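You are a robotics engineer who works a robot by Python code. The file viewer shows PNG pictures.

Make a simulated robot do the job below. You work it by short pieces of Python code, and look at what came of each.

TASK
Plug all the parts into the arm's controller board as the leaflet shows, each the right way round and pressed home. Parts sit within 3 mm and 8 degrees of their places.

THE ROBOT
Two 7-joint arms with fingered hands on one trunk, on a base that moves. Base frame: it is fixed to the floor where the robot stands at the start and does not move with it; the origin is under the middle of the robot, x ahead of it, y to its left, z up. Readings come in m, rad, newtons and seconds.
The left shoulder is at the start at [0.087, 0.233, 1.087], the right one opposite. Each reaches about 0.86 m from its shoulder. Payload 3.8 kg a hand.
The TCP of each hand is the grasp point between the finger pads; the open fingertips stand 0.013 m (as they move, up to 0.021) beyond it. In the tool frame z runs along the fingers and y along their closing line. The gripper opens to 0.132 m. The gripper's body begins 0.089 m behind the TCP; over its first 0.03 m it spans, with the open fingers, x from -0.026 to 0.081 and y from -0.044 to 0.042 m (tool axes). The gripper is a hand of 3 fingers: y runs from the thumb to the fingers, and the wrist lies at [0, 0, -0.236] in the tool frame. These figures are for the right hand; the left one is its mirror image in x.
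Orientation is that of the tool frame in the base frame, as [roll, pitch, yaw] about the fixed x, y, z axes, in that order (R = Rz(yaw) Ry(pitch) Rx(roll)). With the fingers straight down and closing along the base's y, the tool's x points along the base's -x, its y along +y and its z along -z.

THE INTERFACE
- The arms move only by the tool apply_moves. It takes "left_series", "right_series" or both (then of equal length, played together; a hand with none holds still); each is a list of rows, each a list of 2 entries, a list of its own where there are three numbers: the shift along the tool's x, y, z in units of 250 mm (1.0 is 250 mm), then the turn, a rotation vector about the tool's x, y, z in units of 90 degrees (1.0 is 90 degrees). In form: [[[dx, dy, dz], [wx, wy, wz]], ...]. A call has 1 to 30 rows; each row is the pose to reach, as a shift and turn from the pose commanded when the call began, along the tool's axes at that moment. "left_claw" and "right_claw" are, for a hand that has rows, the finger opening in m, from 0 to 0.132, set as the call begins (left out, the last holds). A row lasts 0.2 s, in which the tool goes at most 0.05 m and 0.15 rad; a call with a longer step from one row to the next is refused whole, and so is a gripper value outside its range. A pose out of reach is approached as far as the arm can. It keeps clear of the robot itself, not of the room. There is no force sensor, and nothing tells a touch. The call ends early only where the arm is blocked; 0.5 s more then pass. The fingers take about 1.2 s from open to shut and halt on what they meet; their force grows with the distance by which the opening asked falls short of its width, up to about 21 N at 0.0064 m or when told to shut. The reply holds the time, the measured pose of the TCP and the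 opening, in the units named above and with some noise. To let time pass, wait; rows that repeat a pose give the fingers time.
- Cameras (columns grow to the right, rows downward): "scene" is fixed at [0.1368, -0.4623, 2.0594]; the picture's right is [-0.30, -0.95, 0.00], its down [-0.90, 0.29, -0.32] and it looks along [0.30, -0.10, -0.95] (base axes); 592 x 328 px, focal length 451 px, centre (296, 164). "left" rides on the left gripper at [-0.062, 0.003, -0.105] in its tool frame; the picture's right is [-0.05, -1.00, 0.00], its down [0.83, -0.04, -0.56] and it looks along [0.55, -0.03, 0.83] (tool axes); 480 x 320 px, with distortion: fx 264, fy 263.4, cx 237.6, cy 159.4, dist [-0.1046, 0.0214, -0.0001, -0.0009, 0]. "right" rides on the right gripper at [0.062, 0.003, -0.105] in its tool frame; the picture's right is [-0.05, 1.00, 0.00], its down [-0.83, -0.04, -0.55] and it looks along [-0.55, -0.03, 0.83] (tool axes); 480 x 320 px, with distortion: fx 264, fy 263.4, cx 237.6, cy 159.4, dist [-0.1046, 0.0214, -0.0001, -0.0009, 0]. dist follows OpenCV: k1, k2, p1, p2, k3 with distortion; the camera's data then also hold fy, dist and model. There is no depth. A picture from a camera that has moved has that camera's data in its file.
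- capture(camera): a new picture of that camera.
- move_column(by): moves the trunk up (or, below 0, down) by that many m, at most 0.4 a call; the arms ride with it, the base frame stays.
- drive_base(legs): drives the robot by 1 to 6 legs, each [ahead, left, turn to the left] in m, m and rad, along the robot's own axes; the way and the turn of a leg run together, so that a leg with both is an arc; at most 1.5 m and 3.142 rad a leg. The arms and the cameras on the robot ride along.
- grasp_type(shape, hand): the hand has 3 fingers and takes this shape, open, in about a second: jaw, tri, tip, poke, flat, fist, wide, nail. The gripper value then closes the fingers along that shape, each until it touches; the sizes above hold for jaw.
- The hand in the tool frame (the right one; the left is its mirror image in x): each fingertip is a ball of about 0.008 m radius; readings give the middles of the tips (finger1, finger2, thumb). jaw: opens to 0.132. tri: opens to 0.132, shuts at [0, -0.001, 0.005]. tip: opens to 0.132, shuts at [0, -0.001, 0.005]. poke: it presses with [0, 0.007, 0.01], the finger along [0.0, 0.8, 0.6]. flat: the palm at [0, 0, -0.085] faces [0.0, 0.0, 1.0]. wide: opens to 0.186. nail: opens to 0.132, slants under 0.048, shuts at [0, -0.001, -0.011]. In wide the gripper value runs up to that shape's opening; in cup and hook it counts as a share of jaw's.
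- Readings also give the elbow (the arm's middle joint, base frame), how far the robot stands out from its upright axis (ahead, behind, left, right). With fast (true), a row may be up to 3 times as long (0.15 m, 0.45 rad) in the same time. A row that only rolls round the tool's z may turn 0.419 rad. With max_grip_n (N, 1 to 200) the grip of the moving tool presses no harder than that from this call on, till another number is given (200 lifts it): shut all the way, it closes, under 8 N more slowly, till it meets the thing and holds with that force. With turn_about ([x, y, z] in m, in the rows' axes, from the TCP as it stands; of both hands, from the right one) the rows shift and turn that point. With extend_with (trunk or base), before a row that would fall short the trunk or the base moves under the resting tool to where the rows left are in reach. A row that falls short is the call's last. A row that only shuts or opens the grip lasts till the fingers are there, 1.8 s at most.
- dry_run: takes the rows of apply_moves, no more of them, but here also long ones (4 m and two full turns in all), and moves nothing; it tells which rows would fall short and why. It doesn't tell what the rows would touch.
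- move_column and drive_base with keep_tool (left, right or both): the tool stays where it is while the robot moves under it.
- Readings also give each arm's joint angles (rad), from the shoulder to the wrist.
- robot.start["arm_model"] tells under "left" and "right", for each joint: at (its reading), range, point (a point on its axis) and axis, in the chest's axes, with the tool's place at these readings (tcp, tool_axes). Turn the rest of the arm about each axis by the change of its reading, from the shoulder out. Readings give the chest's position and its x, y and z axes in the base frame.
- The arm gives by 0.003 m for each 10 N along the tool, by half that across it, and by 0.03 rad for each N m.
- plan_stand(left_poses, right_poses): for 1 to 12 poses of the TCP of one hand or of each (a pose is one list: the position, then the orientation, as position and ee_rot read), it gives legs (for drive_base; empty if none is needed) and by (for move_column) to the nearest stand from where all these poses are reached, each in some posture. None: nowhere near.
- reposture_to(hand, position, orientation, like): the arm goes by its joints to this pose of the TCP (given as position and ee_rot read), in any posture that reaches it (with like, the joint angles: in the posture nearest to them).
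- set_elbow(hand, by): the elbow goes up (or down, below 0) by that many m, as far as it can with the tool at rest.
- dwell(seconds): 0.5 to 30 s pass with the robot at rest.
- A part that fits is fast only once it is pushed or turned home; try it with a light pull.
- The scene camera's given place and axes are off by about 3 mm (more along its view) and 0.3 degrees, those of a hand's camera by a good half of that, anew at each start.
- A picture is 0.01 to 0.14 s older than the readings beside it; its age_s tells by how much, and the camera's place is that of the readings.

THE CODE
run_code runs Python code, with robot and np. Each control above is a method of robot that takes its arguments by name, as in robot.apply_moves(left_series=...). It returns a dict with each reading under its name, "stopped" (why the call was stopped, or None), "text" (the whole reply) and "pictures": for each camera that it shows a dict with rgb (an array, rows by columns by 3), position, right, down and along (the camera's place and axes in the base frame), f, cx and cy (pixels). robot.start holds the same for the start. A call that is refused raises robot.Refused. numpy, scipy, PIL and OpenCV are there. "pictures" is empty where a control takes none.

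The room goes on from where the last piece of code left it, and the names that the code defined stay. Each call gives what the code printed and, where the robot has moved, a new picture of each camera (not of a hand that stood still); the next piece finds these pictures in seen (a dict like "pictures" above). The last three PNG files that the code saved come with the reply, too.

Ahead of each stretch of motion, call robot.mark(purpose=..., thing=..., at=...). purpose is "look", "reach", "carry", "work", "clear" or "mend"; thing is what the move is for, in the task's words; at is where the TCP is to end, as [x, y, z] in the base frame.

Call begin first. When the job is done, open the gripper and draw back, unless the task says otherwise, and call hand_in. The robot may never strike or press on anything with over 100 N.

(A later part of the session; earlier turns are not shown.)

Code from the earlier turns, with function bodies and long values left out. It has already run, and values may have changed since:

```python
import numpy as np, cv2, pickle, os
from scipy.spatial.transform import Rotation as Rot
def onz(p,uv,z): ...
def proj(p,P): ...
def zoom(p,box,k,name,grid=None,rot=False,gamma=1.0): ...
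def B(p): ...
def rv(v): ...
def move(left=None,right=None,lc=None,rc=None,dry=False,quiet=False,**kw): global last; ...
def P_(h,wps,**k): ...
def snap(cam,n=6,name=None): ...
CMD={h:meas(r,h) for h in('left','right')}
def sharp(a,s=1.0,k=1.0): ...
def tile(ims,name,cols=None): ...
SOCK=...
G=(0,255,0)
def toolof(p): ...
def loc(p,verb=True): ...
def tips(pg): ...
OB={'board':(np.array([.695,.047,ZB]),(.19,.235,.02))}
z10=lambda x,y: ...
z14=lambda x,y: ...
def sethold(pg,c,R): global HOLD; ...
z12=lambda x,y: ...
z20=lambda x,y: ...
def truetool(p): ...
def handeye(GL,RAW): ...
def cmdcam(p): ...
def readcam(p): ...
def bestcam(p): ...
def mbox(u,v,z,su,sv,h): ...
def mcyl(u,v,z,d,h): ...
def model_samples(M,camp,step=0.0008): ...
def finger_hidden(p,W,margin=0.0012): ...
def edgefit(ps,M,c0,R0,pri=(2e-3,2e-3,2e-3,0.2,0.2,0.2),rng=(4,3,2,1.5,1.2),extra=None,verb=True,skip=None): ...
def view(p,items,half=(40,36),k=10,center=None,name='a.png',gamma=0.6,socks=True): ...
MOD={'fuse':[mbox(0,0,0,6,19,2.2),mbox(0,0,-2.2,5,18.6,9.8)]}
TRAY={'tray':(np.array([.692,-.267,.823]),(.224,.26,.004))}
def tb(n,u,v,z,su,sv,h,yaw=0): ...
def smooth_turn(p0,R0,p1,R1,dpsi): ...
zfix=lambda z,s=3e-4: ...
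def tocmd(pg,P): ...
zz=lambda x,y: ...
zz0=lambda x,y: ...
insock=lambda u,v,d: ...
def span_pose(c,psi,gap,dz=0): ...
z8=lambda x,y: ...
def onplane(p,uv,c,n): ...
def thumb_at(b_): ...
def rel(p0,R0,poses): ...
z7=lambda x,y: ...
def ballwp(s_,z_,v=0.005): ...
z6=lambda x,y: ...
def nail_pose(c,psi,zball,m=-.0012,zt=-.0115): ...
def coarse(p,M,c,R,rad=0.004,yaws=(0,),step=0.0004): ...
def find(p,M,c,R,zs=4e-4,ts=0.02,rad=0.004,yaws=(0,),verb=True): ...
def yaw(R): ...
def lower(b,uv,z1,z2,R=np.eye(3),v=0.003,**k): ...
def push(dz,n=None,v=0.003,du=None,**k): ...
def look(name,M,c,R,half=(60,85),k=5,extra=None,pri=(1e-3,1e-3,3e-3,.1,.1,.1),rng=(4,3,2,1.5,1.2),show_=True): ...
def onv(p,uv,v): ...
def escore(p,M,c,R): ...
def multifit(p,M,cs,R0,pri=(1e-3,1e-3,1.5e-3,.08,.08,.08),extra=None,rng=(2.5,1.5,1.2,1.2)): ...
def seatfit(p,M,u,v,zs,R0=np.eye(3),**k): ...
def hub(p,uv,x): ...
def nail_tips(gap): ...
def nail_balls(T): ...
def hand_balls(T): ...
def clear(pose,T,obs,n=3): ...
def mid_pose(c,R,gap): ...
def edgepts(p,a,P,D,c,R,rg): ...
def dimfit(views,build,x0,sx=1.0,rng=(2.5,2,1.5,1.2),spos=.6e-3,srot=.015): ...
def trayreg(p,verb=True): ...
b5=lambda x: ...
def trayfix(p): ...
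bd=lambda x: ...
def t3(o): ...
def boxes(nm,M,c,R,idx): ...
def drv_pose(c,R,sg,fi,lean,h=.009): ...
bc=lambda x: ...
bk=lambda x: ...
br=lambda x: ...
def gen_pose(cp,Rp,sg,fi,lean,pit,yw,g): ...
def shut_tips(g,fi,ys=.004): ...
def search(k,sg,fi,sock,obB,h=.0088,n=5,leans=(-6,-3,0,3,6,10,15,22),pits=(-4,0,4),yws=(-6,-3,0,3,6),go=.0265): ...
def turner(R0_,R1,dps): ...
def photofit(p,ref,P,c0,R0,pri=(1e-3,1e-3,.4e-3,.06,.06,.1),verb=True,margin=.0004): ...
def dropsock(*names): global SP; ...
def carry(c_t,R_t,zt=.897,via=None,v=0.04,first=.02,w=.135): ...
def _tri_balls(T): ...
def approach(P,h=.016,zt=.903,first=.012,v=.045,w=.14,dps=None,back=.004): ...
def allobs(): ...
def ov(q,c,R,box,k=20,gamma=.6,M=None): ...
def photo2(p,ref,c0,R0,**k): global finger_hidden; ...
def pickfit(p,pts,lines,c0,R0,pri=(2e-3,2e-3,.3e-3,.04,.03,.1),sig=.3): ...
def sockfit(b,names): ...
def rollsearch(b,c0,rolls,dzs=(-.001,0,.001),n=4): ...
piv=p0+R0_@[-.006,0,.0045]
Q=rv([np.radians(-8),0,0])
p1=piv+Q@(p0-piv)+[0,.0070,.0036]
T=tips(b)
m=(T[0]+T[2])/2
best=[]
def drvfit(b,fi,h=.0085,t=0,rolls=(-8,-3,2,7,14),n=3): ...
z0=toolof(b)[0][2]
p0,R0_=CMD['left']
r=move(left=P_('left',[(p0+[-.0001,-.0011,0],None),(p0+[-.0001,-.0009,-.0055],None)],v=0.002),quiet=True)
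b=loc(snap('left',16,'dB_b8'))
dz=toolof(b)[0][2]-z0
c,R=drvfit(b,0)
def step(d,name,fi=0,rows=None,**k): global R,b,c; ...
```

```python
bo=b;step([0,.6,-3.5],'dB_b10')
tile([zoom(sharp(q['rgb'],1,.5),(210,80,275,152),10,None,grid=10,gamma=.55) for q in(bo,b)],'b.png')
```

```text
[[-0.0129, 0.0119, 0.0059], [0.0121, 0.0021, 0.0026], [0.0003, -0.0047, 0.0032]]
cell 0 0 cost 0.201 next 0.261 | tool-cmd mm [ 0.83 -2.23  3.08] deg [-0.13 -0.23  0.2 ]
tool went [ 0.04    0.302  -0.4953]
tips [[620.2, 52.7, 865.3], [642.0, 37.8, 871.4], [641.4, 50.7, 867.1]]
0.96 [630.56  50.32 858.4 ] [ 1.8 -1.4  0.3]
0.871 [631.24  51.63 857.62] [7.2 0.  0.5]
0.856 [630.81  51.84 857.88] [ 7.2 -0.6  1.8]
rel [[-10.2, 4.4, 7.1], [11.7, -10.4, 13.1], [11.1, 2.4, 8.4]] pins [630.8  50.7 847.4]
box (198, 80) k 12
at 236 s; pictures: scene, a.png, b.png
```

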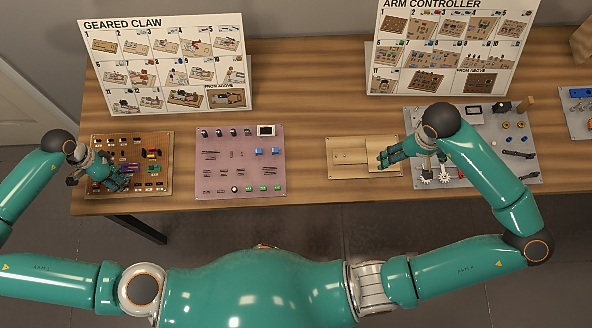

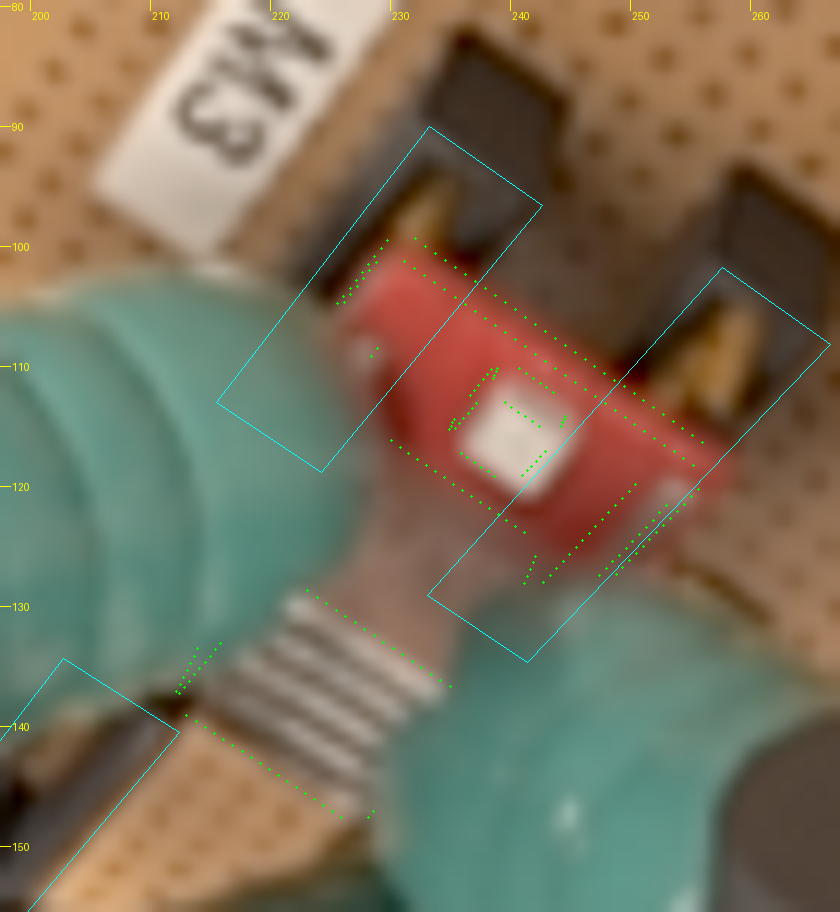

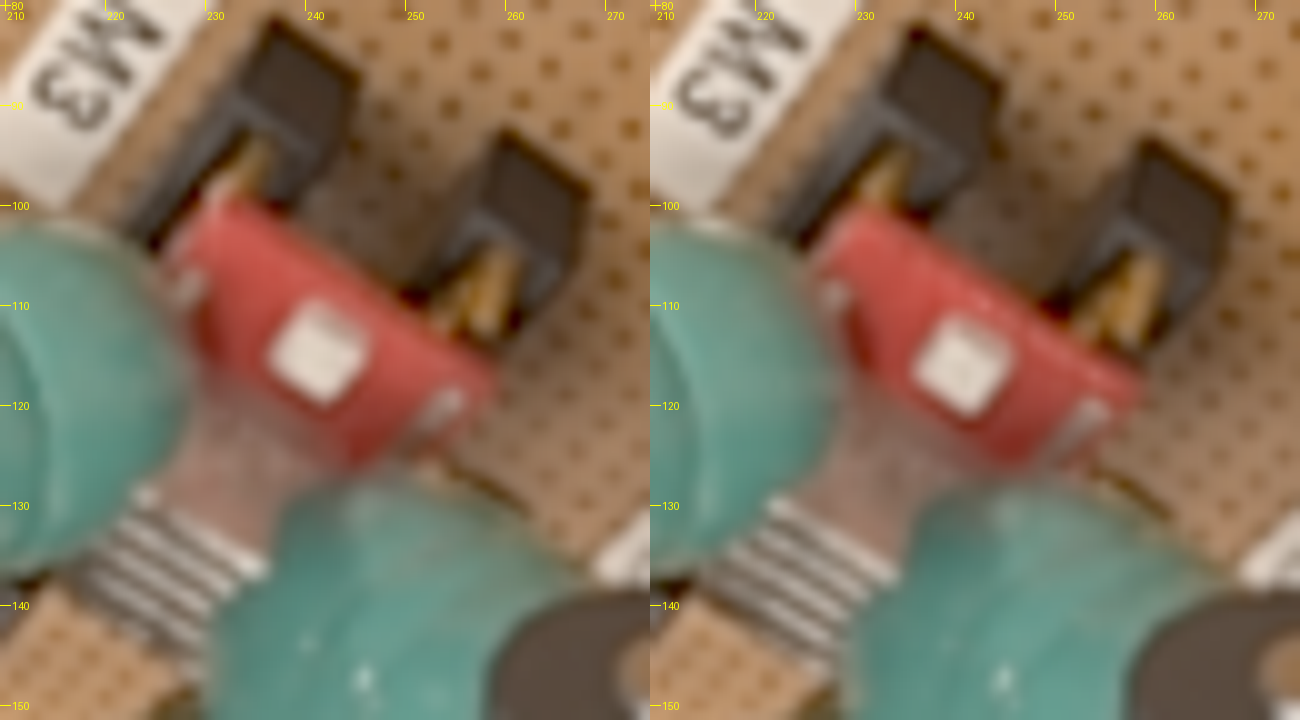

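```python
import inspect
import dis,io,contextlib
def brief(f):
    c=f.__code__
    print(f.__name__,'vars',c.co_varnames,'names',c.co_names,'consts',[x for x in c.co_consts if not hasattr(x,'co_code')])
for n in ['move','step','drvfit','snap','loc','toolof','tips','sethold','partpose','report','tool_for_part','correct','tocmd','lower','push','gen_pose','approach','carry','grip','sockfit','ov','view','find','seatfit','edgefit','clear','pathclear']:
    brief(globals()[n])
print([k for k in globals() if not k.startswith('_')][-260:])
```

```text
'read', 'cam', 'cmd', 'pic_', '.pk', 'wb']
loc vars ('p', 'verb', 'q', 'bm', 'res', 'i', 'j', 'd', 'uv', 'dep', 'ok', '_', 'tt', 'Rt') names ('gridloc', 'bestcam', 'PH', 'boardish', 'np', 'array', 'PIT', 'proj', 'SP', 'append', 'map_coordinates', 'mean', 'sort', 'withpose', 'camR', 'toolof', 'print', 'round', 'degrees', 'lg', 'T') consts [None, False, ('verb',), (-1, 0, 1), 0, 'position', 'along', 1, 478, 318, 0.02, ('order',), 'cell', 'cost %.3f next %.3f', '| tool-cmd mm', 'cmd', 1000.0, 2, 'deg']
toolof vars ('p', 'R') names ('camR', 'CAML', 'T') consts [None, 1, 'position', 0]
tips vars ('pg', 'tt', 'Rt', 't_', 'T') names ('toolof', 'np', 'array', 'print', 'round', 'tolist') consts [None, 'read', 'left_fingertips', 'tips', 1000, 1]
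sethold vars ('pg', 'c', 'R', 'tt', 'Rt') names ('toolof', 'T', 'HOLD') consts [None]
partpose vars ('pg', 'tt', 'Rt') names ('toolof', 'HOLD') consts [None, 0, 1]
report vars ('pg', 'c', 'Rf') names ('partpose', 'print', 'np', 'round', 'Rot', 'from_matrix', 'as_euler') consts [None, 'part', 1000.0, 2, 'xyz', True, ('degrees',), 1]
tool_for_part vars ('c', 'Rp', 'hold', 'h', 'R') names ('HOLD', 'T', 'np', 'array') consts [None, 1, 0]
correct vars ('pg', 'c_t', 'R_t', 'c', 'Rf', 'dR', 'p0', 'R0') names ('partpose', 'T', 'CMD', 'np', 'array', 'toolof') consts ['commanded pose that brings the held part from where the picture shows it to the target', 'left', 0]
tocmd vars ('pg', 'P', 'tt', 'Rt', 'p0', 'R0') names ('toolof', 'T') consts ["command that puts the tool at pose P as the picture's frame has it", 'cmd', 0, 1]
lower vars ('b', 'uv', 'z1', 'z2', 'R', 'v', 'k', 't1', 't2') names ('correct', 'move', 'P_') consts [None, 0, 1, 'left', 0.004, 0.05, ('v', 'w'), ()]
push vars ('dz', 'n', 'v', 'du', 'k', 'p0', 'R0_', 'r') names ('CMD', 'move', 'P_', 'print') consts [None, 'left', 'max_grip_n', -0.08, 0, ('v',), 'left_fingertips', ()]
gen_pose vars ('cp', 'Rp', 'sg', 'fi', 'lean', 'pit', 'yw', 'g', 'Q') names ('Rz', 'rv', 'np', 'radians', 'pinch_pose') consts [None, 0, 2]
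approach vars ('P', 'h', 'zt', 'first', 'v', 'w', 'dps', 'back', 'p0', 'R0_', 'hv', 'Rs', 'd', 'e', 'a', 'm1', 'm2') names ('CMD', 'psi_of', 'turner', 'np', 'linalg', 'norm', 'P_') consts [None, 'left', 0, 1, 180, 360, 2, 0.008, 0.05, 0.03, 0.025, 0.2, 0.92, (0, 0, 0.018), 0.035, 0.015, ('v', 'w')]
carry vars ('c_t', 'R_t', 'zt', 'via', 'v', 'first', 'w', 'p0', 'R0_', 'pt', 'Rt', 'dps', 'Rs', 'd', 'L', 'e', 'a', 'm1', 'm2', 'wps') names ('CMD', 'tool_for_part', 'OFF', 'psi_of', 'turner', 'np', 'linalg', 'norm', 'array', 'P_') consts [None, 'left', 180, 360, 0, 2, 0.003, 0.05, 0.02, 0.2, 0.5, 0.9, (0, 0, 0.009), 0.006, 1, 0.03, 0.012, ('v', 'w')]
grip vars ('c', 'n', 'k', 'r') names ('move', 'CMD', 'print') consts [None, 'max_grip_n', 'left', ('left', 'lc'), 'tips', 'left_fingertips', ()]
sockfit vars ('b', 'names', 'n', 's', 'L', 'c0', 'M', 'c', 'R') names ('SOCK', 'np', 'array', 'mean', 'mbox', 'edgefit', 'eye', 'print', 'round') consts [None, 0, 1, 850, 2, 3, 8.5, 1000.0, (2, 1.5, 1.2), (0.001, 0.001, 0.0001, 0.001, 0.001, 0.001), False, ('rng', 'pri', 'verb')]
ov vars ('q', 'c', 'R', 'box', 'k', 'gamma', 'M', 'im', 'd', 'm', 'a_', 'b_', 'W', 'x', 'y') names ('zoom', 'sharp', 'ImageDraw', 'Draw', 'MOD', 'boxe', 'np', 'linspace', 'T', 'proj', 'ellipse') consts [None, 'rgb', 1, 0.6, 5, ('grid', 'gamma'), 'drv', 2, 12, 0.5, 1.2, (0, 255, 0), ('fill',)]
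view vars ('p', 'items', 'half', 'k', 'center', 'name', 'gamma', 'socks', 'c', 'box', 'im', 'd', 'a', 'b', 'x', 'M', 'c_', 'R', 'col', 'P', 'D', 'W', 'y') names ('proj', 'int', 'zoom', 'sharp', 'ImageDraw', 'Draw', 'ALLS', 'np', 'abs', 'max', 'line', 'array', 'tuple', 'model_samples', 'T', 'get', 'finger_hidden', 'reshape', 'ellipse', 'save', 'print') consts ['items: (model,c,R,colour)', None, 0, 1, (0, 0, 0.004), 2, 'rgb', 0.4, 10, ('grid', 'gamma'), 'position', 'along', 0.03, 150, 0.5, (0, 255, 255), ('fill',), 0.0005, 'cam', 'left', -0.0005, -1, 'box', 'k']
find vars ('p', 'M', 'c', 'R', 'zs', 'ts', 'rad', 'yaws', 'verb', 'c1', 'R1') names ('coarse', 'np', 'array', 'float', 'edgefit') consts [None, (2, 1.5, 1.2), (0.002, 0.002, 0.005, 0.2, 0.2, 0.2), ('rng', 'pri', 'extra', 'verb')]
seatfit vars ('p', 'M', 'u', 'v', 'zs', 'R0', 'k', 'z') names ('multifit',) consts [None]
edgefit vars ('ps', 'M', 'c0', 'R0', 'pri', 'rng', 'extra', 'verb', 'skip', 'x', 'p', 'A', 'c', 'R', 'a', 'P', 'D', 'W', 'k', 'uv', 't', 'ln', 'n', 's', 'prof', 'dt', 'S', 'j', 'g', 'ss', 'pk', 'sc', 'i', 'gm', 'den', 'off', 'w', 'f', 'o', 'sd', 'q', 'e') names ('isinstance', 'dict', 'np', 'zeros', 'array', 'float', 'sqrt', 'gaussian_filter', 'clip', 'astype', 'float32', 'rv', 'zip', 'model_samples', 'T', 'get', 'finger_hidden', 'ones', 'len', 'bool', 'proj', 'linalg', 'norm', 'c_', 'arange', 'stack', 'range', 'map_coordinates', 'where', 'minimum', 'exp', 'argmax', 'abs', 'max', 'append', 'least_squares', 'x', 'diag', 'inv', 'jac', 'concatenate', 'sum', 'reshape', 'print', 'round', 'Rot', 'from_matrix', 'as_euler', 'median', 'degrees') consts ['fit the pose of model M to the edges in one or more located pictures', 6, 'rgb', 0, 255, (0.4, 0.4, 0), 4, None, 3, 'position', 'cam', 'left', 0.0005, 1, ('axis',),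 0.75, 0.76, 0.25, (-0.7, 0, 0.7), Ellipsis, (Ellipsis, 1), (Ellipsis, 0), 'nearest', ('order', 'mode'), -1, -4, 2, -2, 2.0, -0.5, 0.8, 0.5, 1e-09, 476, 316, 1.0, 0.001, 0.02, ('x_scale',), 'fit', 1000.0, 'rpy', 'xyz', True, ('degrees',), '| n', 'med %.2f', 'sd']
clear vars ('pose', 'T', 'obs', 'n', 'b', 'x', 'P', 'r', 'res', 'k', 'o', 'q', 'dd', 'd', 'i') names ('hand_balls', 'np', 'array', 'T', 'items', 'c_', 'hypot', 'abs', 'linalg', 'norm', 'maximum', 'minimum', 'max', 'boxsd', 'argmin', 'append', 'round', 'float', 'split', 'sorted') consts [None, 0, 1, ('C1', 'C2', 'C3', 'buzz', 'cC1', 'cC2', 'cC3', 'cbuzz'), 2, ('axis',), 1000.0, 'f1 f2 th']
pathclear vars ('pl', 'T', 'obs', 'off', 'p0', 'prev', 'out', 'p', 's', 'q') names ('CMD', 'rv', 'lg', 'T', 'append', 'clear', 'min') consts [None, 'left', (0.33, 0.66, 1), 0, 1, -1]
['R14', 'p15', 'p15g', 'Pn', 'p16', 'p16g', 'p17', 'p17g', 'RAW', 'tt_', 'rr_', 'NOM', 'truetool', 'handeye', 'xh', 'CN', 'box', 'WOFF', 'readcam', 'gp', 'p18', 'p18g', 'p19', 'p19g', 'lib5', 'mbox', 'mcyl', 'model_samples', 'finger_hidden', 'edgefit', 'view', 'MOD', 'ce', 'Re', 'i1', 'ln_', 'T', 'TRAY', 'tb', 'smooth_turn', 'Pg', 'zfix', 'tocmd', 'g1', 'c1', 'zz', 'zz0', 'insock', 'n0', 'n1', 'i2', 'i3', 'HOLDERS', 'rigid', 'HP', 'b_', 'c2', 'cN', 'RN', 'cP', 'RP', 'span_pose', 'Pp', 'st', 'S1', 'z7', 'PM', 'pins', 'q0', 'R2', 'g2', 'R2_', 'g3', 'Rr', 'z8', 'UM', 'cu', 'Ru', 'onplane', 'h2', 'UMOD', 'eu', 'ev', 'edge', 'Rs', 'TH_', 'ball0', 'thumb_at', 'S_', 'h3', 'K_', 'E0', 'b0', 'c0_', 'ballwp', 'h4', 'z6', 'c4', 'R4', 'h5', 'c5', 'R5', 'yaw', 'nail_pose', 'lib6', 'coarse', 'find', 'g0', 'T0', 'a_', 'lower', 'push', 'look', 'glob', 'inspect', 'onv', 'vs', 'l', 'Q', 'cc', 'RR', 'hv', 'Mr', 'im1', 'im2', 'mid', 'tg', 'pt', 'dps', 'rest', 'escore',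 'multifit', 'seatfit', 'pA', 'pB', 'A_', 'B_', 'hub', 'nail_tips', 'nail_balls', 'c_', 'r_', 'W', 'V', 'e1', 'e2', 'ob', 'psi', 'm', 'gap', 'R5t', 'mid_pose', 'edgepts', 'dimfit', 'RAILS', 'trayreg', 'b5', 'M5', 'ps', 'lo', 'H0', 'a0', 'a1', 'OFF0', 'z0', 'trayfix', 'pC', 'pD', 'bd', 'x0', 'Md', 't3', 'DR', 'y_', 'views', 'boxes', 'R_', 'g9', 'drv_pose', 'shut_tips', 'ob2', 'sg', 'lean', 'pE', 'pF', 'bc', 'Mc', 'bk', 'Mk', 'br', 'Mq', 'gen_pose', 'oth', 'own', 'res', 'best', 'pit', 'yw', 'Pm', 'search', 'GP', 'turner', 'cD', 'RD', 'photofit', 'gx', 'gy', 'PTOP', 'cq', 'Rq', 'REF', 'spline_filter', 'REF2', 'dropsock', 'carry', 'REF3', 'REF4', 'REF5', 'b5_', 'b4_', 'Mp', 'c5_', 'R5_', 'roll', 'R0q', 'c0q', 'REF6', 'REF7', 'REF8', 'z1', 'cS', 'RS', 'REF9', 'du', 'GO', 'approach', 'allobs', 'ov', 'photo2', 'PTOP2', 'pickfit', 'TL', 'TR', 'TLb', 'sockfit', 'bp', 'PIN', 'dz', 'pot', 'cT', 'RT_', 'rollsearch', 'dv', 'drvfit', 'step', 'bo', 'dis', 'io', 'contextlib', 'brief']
at 236 s; pictures: none, as the robot has not moved
```

```python
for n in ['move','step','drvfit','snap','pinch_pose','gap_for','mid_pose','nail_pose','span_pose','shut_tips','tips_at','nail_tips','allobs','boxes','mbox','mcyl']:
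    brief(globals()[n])
print(MOD['drv'])
print(SOCK)
print(OB.keys(), TRAY.keys())
b=loc(snap('left',6,'dB_c0'))
tips(b)
print(drvfit(b,0))
```

```text
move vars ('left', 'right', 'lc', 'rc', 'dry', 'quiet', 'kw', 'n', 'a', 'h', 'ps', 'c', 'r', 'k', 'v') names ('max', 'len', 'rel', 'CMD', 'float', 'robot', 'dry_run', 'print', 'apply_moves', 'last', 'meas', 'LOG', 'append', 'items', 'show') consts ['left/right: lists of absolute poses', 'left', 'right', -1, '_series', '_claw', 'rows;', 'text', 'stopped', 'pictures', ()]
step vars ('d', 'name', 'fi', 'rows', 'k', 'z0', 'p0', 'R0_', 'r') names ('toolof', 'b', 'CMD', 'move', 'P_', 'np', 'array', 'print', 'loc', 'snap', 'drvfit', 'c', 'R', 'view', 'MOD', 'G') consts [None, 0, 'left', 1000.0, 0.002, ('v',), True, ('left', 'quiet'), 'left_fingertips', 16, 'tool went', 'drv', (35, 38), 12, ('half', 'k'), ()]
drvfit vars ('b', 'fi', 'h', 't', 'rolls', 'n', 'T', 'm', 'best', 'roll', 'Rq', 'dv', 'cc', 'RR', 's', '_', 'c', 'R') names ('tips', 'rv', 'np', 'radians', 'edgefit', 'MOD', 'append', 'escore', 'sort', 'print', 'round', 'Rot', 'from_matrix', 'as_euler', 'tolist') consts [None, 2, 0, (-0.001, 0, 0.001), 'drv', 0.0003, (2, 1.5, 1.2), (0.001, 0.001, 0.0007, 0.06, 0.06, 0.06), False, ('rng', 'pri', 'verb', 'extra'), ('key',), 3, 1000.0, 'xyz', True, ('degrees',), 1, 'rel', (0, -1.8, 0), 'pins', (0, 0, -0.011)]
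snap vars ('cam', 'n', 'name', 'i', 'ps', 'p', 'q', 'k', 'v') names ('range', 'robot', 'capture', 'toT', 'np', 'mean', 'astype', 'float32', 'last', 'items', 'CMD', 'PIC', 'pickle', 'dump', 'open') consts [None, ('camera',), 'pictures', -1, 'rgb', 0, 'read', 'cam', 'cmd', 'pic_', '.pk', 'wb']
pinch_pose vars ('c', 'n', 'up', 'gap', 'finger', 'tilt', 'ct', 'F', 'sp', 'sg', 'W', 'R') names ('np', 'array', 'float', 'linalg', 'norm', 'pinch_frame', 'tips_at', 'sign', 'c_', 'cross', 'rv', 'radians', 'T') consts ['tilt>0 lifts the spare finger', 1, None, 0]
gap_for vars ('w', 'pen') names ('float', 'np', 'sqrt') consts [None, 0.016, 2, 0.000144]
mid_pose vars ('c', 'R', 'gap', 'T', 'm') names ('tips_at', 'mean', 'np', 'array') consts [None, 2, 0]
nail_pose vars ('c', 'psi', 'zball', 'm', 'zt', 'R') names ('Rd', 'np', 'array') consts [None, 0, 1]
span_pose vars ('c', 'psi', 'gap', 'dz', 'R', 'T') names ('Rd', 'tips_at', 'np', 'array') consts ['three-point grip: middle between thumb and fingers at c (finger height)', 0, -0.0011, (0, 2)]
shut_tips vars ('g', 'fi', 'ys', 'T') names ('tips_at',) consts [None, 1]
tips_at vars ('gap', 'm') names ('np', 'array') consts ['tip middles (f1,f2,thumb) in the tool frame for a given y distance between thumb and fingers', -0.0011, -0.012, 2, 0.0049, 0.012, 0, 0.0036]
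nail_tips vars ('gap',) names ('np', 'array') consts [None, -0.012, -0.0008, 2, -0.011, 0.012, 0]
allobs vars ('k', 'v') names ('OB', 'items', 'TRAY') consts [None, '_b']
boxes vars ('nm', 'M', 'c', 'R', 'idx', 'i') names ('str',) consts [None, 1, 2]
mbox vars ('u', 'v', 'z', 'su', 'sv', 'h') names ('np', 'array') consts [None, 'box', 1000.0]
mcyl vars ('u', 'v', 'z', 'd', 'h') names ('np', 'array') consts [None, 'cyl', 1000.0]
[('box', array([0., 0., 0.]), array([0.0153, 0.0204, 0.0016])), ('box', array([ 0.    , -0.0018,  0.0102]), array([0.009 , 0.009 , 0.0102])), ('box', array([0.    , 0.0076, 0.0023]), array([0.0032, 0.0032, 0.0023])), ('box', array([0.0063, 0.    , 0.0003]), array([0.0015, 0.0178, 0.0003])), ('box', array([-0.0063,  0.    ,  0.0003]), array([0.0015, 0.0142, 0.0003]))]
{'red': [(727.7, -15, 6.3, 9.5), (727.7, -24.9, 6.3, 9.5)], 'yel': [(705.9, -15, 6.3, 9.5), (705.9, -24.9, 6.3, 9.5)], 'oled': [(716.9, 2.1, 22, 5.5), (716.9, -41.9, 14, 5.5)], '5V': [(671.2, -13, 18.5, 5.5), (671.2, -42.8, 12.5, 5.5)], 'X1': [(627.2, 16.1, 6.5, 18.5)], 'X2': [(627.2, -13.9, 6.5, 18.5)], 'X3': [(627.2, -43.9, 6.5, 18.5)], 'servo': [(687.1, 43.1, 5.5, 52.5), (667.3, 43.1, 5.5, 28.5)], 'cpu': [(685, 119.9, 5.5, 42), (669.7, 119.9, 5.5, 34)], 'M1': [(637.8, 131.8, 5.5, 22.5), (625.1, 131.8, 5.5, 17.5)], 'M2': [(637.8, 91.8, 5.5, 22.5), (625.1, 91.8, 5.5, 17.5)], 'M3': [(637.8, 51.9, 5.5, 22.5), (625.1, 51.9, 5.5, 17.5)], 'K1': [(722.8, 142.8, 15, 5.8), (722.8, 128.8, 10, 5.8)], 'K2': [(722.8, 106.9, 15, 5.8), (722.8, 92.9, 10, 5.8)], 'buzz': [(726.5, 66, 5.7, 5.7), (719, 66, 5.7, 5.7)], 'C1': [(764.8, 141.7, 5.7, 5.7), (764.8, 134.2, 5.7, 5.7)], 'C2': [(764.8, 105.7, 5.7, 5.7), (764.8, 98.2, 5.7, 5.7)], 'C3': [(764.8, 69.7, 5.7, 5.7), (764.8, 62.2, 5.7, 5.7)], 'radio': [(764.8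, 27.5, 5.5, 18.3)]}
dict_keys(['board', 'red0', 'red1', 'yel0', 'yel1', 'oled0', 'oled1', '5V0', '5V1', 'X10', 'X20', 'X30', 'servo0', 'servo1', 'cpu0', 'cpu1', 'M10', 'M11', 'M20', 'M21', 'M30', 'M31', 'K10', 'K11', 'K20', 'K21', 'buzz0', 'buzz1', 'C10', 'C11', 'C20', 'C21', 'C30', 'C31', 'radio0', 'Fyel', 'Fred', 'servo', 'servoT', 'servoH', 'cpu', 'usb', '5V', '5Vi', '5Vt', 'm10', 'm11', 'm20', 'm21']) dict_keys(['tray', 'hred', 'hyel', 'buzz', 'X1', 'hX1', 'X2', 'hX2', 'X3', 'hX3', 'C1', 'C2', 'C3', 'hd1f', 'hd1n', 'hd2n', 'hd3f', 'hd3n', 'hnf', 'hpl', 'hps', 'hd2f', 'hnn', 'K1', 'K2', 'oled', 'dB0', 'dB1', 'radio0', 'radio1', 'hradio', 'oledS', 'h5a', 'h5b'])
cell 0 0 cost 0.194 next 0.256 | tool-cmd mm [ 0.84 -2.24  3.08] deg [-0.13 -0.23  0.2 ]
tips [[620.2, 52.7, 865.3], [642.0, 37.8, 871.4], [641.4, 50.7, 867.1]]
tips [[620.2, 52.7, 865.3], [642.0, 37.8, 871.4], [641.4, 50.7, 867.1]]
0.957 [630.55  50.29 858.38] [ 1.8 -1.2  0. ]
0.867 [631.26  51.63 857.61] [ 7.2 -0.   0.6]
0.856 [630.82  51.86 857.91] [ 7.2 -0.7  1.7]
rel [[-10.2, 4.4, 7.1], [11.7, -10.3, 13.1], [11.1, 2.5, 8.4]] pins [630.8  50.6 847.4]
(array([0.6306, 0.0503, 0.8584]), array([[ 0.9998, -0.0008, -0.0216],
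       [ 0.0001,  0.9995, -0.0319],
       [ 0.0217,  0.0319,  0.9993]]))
at 236 s; pictures: none, as the robot has not moved
```

```python
from PIL import Image, ImageDraw
c,R=np.array([0.63055,0.05029,0.85838]),rv(np.radians([1.8,-1.2,0]))
view(b,[(MOD['drv'],c,R,(0,255,0))],half=(45,45),k=10,name='a.png')
im=Image.fromarray(np.clip(b['rgb'],0,255).astype(np.uint8)).resize((1440,960),Image.LANCZOS); im.save('b.png')
view(b,[],half=(45,45),k=10,name='c.png',center=c,socks=False)
print(b['position'],b['along'])
```

```text
box (188, 73) k 10
box (187, 77) k 10
[0.609  0.1285 0.9588] [ 0.2577 -0.6712 -0.695 ]
at 236 s; pictures: a.png, b.png, c.png
```

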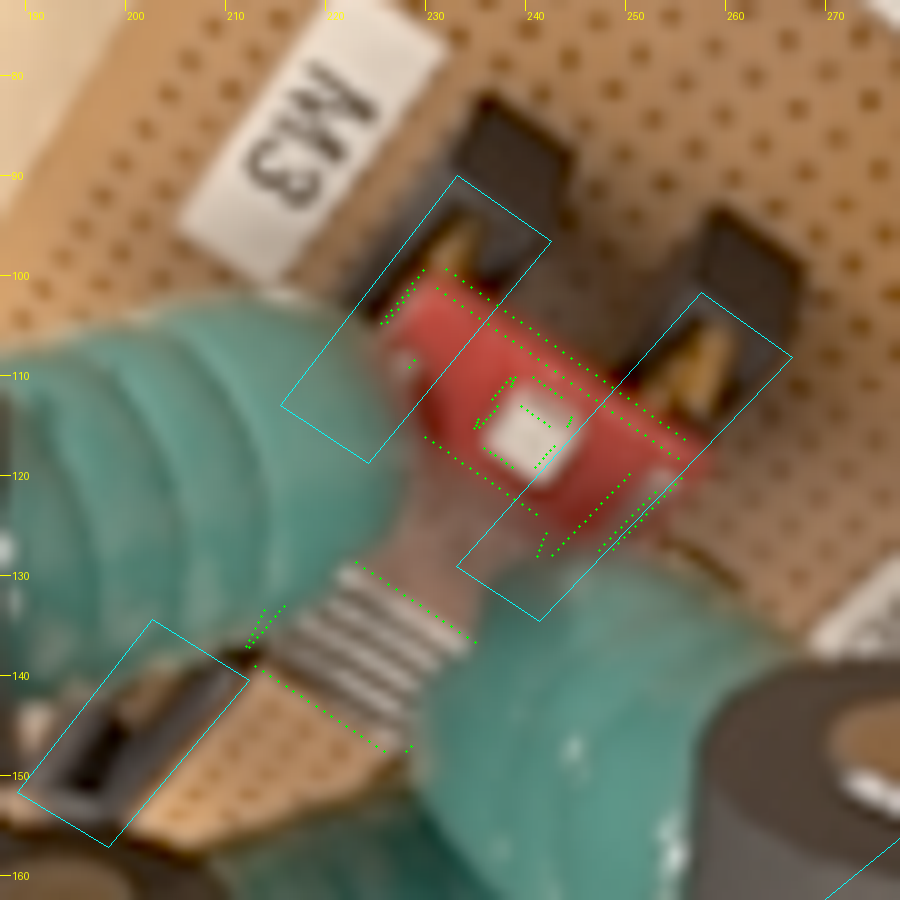

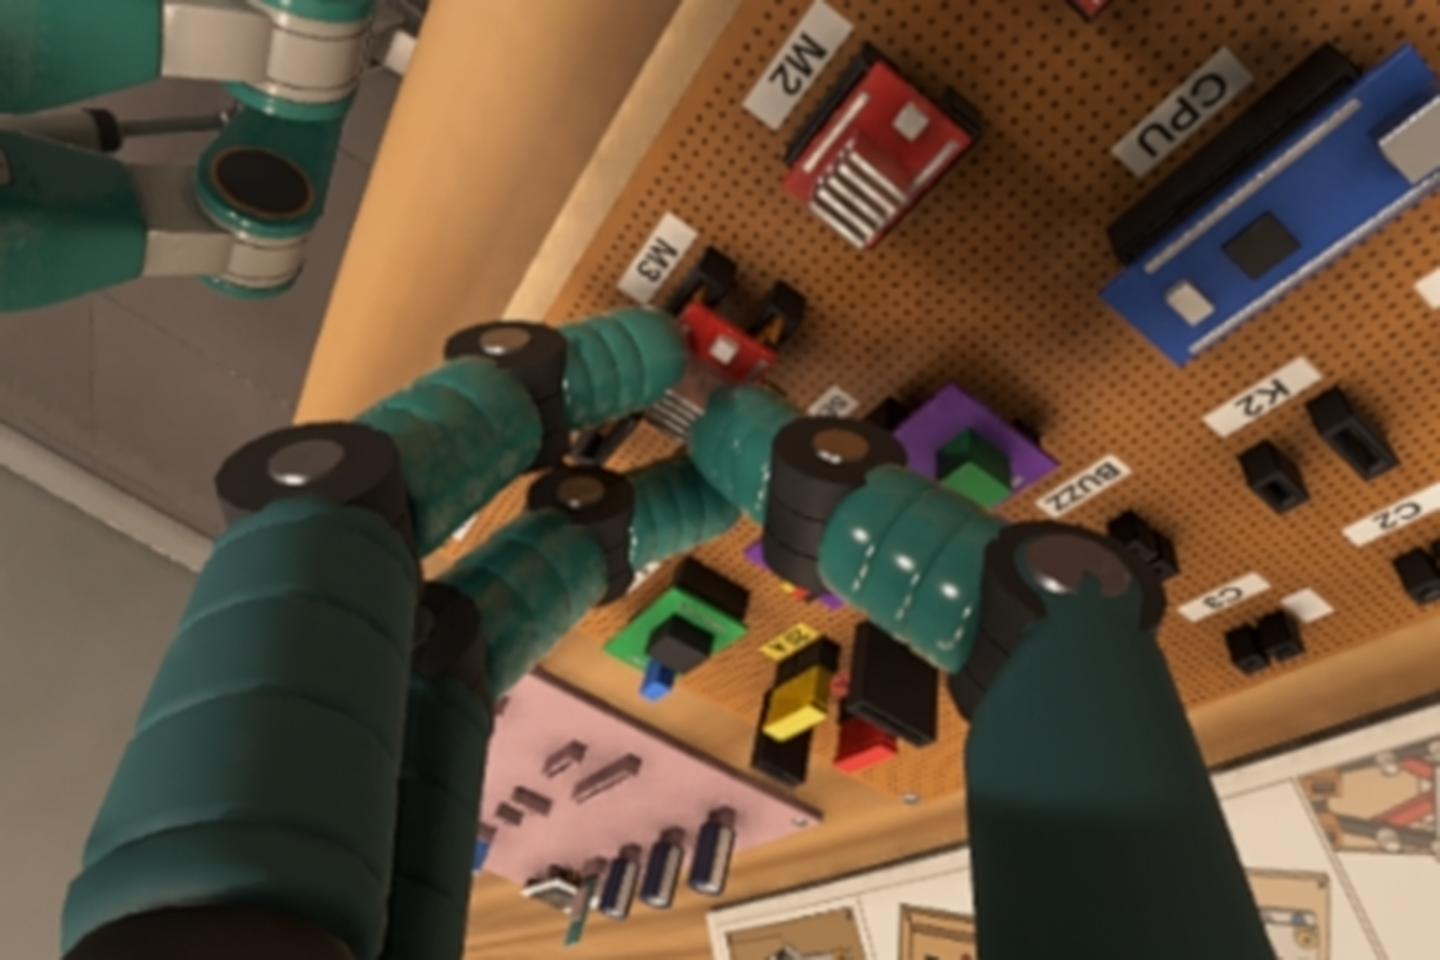

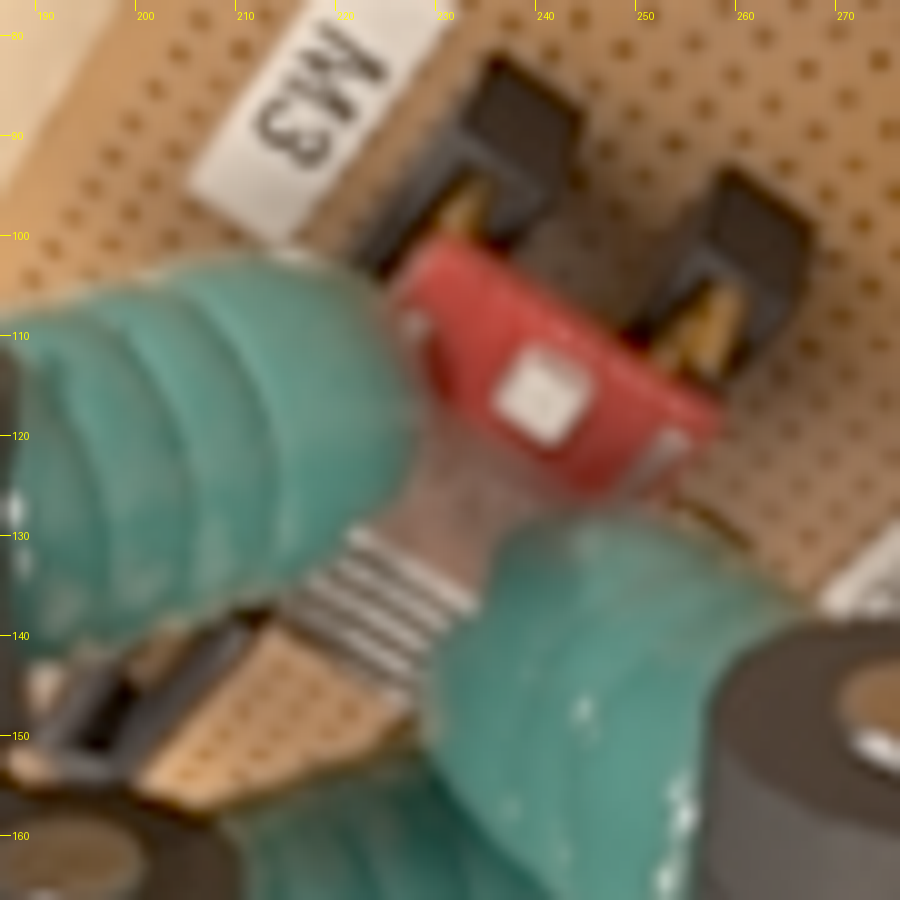

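```python
p0,R0_=CMD['left']
robot.mark(purpose='mend',thing='motor driver M3',at=B(p0+np.array([0,0,0.016])))
p1=p0+np.array([0.5,-1.5,4.2])/1e3
r=move(left=[(p0+(p1-p0)*0.6,R0_),(p1,R0_)],quiet=True)
p2=p1+np.array([-3,4,12])/1e3
rows=[(p1,R0_),(p1+np.array([0,0,0.0005]),R0_),(p1+np.array([0,0,0.004]),R0_),(p1+np.array([-1,1.5,9])/1e3,R0_),(p2,R0_)]
r=move(left=rows,lc=0.014,quiet=True)
print(r['stopped'],r['left_fingertips'])
b=loc(snap('left',6,'dB_c1'))
tips(b)
best=[]
for roll in (-4,0,4,8,12,16):
    for dv in (-0.001,0,0.001):
        Rq=rv(np.radians([roll,0,0]))
        cc=np.array([0.631,0.05185,0.8485])+Rq@np.array([0,dv,0.0097])
        c_,R_=edgefit([b],MOD['drv'],cc,Rq,pri=(0.001,0.001,0.001,0.06,0.06,0.06),rng=(2,1.5,1.2),verb=False,extra=0.0003)[:2] if False else edgefit([b],MOD['drv'],cc,Rq,pri=(0.001,0.001,0.001,0.06,0.06,0.06),rng=(2,1.5,1.2),verb=False)[:2]
        best.append((escore(b,MOD['drv'],c_,R_),c_,R_))
best.sort(key=lambda x:-x[0])
for s,c_,R_ in best[:6]: print(round(s,3),np.round(c_*1e3,2),np.round(Rot.from_matrix(R_).as_euler('xyz',degrees=True),1))
c,R=best[0][1:]
view(b,[(MOD['drv'],c,R,(0,255,0))],half=(40,40),k=11,name='a.png')
view(b,[],half=(40,40),k=11,name='c.png',center=c,socks=False)
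```

```text
None [[-0.0124, 0.0157, 0.0054], [0.0117, 0.0148, 0.0056], [-0.0002, -0.0156, 0.004]]
cell 0 0 cost 0.240 next 0.291 | tool-cmd mm [-0.14 -0.57 -1.5 ] deg [ 0.05 -0.07  0.29]
tips [[613.8, 54.7, 878.3], [627.4, 35.2, 882.6], [646.8, 60.5, 875.6]]
0.994 [631.59  51.35 858.14] [9.3 1.2 2.2]
0.994 [631.52  50.54 858.62] [3.5 1.  0.4]
0.991 [631.53  50.44 858.64] [2.7 1.  0.3]
0.987 [631.52  51.75 858.44] [10.3  1.2  2.2]
0.986 [631.57  50.95 858.3 ] [6.3 1.2 1.4]
0.954 [631.2   51.08 859.03] [10.   2.6 -0.7]
box (202, 73) k 11
box (201, 78) k 11
at 239 s; pictures: scene, left, a.png, c.png
```

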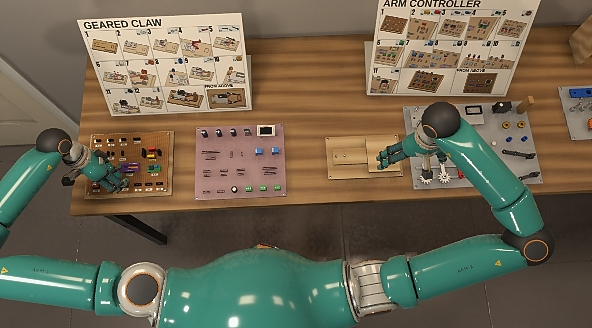

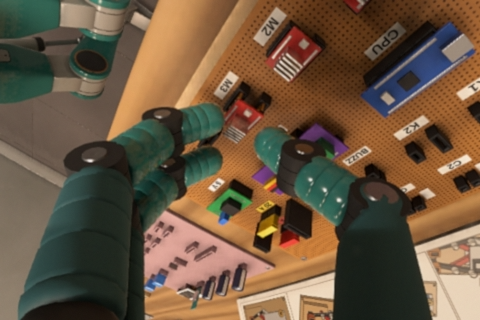

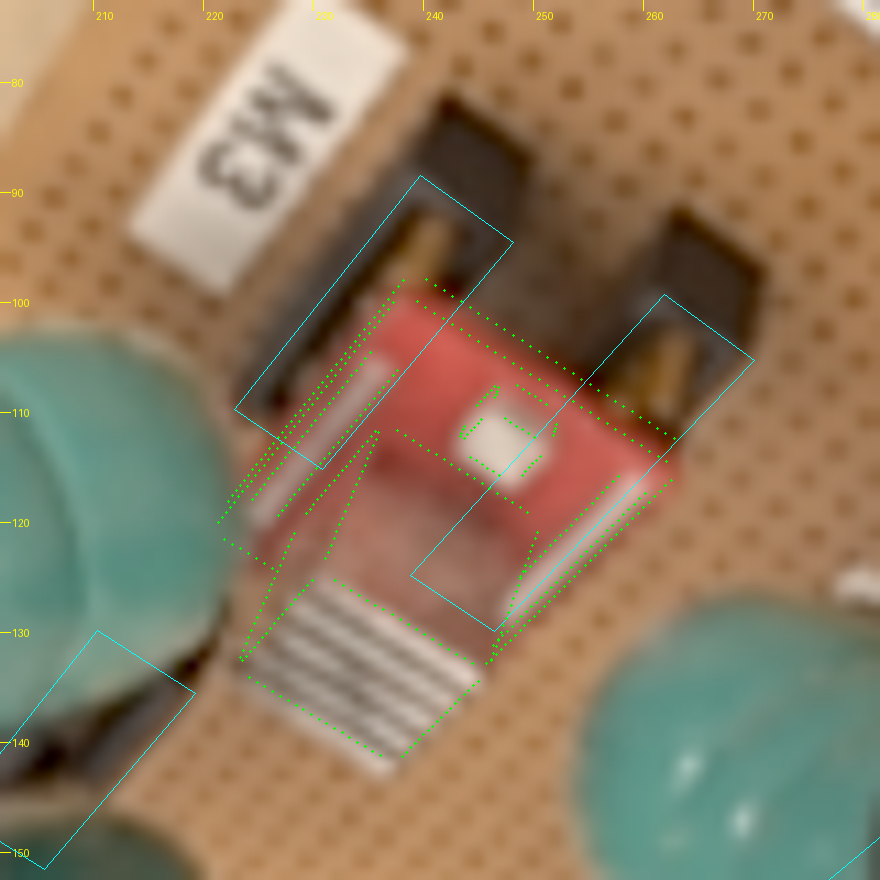

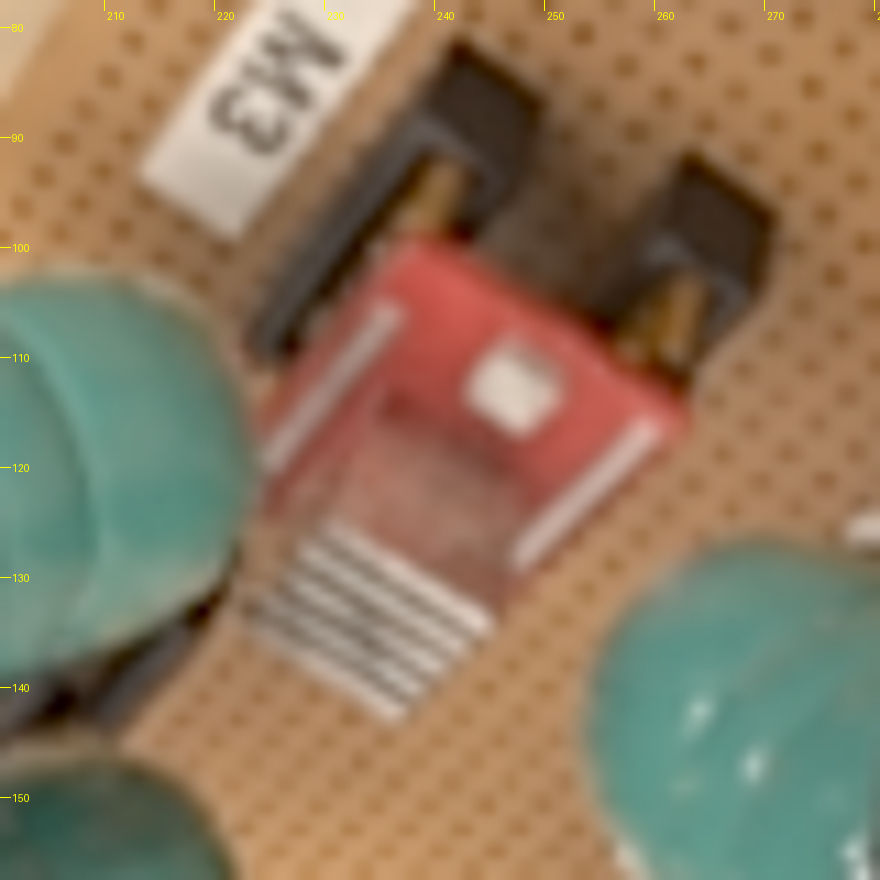

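```python
c2_=np.array([0.6312,0.0918,0.8535])
cc,RR=edgefit([b],MOD['drv'],c2_,np.eye(3),pri=(0.001,0.001,0.001,0.06,0.06,0.06),rng=(2,1.5,1.2))[:2]
view(b,[(MOD['drv'],cc,RR,(0,255,0))],half=(40,40),k=11,name='a.png')
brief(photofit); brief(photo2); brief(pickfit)
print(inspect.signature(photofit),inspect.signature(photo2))
print(b['position'])
```

```text
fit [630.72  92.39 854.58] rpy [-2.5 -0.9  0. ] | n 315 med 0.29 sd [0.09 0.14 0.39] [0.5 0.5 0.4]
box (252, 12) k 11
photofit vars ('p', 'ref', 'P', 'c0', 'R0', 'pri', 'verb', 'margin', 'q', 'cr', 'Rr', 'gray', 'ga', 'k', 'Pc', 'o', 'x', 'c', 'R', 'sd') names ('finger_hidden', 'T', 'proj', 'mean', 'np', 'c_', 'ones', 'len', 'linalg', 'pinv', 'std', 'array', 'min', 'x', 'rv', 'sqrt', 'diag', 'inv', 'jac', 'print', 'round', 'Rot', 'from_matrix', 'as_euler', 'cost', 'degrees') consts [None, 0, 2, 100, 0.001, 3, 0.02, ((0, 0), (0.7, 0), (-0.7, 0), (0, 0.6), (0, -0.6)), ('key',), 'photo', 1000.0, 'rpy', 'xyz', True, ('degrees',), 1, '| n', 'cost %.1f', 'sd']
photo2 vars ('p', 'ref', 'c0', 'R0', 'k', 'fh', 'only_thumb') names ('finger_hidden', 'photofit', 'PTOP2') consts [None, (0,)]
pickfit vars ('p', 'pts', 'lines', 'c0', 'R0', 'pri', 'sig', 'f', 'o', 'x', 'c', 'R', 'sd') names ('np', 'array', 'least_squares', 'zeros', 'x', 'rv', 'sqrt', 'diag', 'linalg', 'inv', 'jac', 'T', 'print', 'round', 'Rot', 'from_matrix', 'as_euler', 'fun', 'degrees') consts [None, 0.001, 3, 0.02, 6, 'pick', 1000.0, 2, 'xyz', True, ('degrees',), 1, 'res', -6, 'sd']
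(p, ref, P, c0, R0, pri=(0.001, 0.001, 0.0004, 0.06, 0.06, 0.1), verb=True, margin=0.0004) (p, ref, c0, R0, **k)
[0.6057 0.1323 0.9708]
at 239 s; pictures: a.png
```

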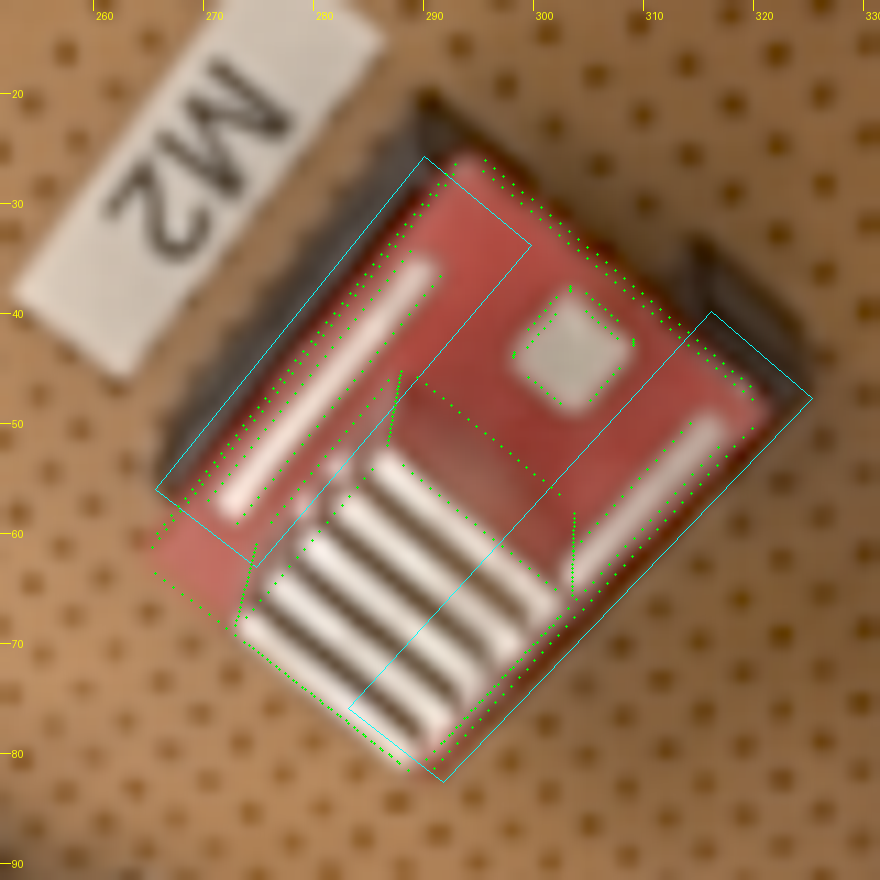

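```python
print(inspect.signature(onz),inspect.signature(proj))
cM2=np.array([0.6310,0.09185,0.8534])
f2=[(290,35.8,0.3),(272.3,57.6,0.3),(316.3,50.2,0.3),(303.3,43.8,2.3),(286.3,53.5,10.2),(301.5,66.2,10.2),(274,68.5,10.2),(289,80.7,10.2)]
f3=[(236.2,106),(224.9,120),(259.4,116.2),(247.2,113.3),(230.5,126.3),(244.7,134.3),(223.6,135),(236.7,142.6)]
Pm=[]
for x,y,h in f2:
    Pm.append(np.array(onz(b,(x,y),cM2[2]+h/1e3)).ravel()-cM2)
Pm=np.array(Pm); print(np.round(Pm*1e3,2))
from scipy.optimize import least_squares
def res(x,pv=True):
    R=rv(x[3:]); uv=proj(b,x[:3]/1e3+Pm@R.T)[0] if isinstance(proj(b,Pm),tuple) else proj(b,x[:3]/1e3+Pm@R.T)
    pin=x[:3]+R@np.array([0,0,-9.0])
    return np.r_[(np.array(uv)[:,:2]-np.array(f3)).ravel()/0.4,(pin[0]-631)/0.5,(pin[1]-51.85)/0.6]
o=least_squares(res,[631,51,858,0.05,0,0]); print(o.x[:3],np.degrees(o.x[3:]),np.round(o.fun,1)); sd=np.sqrt(np.diag(np.linalg.inv(o.jac.T@o.jac))); print(sd[:3],np.degrees(sd[3:]))
```

```text
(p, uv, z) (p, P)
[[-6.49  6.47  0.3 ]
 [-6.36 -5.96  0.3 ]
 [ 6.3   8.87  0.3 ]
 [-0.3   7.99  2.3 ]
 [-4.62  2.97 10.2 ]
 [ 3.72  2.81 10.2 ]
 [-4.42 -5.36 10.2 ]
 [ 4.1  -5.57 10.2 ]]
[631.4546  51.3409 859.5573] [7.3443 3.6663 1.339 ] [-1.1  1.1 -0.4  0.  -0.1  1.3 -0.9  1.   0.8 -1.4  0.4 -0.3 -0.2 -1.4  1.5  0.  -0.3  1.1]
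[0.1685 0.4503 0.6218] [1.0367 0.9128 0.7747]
at 239 s; pictures: none, as the robot has not moved
```

```python
tt,Rt=toolof(b)
th=tt+Rt@np.array([0,-0.0159,0.0039])
print('thumb',th*1e3)
p0,R0_=CMD['left']
def thumb_cmd(q): return (p0+np.array(q)/1e3-th,R0_)
robot.mark(purpose='work',thing='motor driver M3',at=B(thumb_cmd([631.4,63,866])[0]))
w=[thumb_cmd([638,64,876.5]),thumb_cmd([631.5,63.7,875]),thumb_cmd([631.4,63.5,871.5])]
rows=P_('left',w,v=0.008)
rows+=[thumb_cmd([631.4,63.5-0.08*d,871.5-d]) for d in (1.5,3,4.5,5.5)]
print(len(rows))
r=move(left=rows,quiet=True)
print(r['stopped'],r['left_fingertips'])
b=loc(snap('left',6,'dB_c2')); tips(b)
def m3fit(b,c0=None,rolls=(-6,-2,2,6,10),zs=(0.0,)):
    best=[]
    for roll in rolls:
      for z in zs:
        Rq=rv(np.radians([roll,0,0]))
        cc=np.array([0.631,0.05185,z-0.0097])+Rq@np.array([0,0,0.0097])
        c_,R_=edgefit([b],MOD['drv'],cc,Rq,pri=(0.001,0.001,0.001,0.06,0.06,0.06),rng=(2,1.5,1.2),verb=False)[:2]
        best.append((escore(b,MOD['drv'],c_,R_),c_,R_))
    best.sort(key=lambda x:-x[0])
    for s,c_,R_ in best[:5]: print(round(s,3),np.round(c_*1e3,2),np.round(Rot.from_matrix(R_).as_euler('xyz',degrees=True),1))
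    return best[0][1:]
c,R=m3fit(b,zs=(0.8555,0.857,0.8585))
view(b,[(MOD['drv'],c,R,(0,255,0))],half=(40,40),k=11,name='a.png')
view(b,[],half=(40,40),k=11,name='c.png',center=c,socks=False)
```

```text
thumb [647.1899  60.5337 875.6571]
8
None [[-0.0124, 0.0157, 0.0054], [0.0117, 0.0148, 0.0056], [-0.0002, -0.0156, 0.004]]
cell 0 0 cost 0.248 next 0.253 | tool-cmd mm [0.69 1.44 1.22] deg [ 0.18 -0.33  0.33]
tips [[598.9, 59.2, 871.3], [612.4, 39.7, 875.6], [631.9, 65.1, 868.7]]
1.134 [631.09  52.03 857.46] [-5.4 -1.   2.3]
1.123 [631.21  52.71 858.45] [-7.6 -4.   2.7]
1.121 [631.33  52.47 858.14] [-6.8 -3.9  2.9]
1.111 [631.11  52.5  857.11] [-9.5 -1.4  1. ]
1.089 [631.15  52.13 857.1 ] [-1.2 -0.5  1.9]
box (217, 99) k 11
box (216, 104) k 11
at 241 s; pictures: scene, left, a.png, c.png
```

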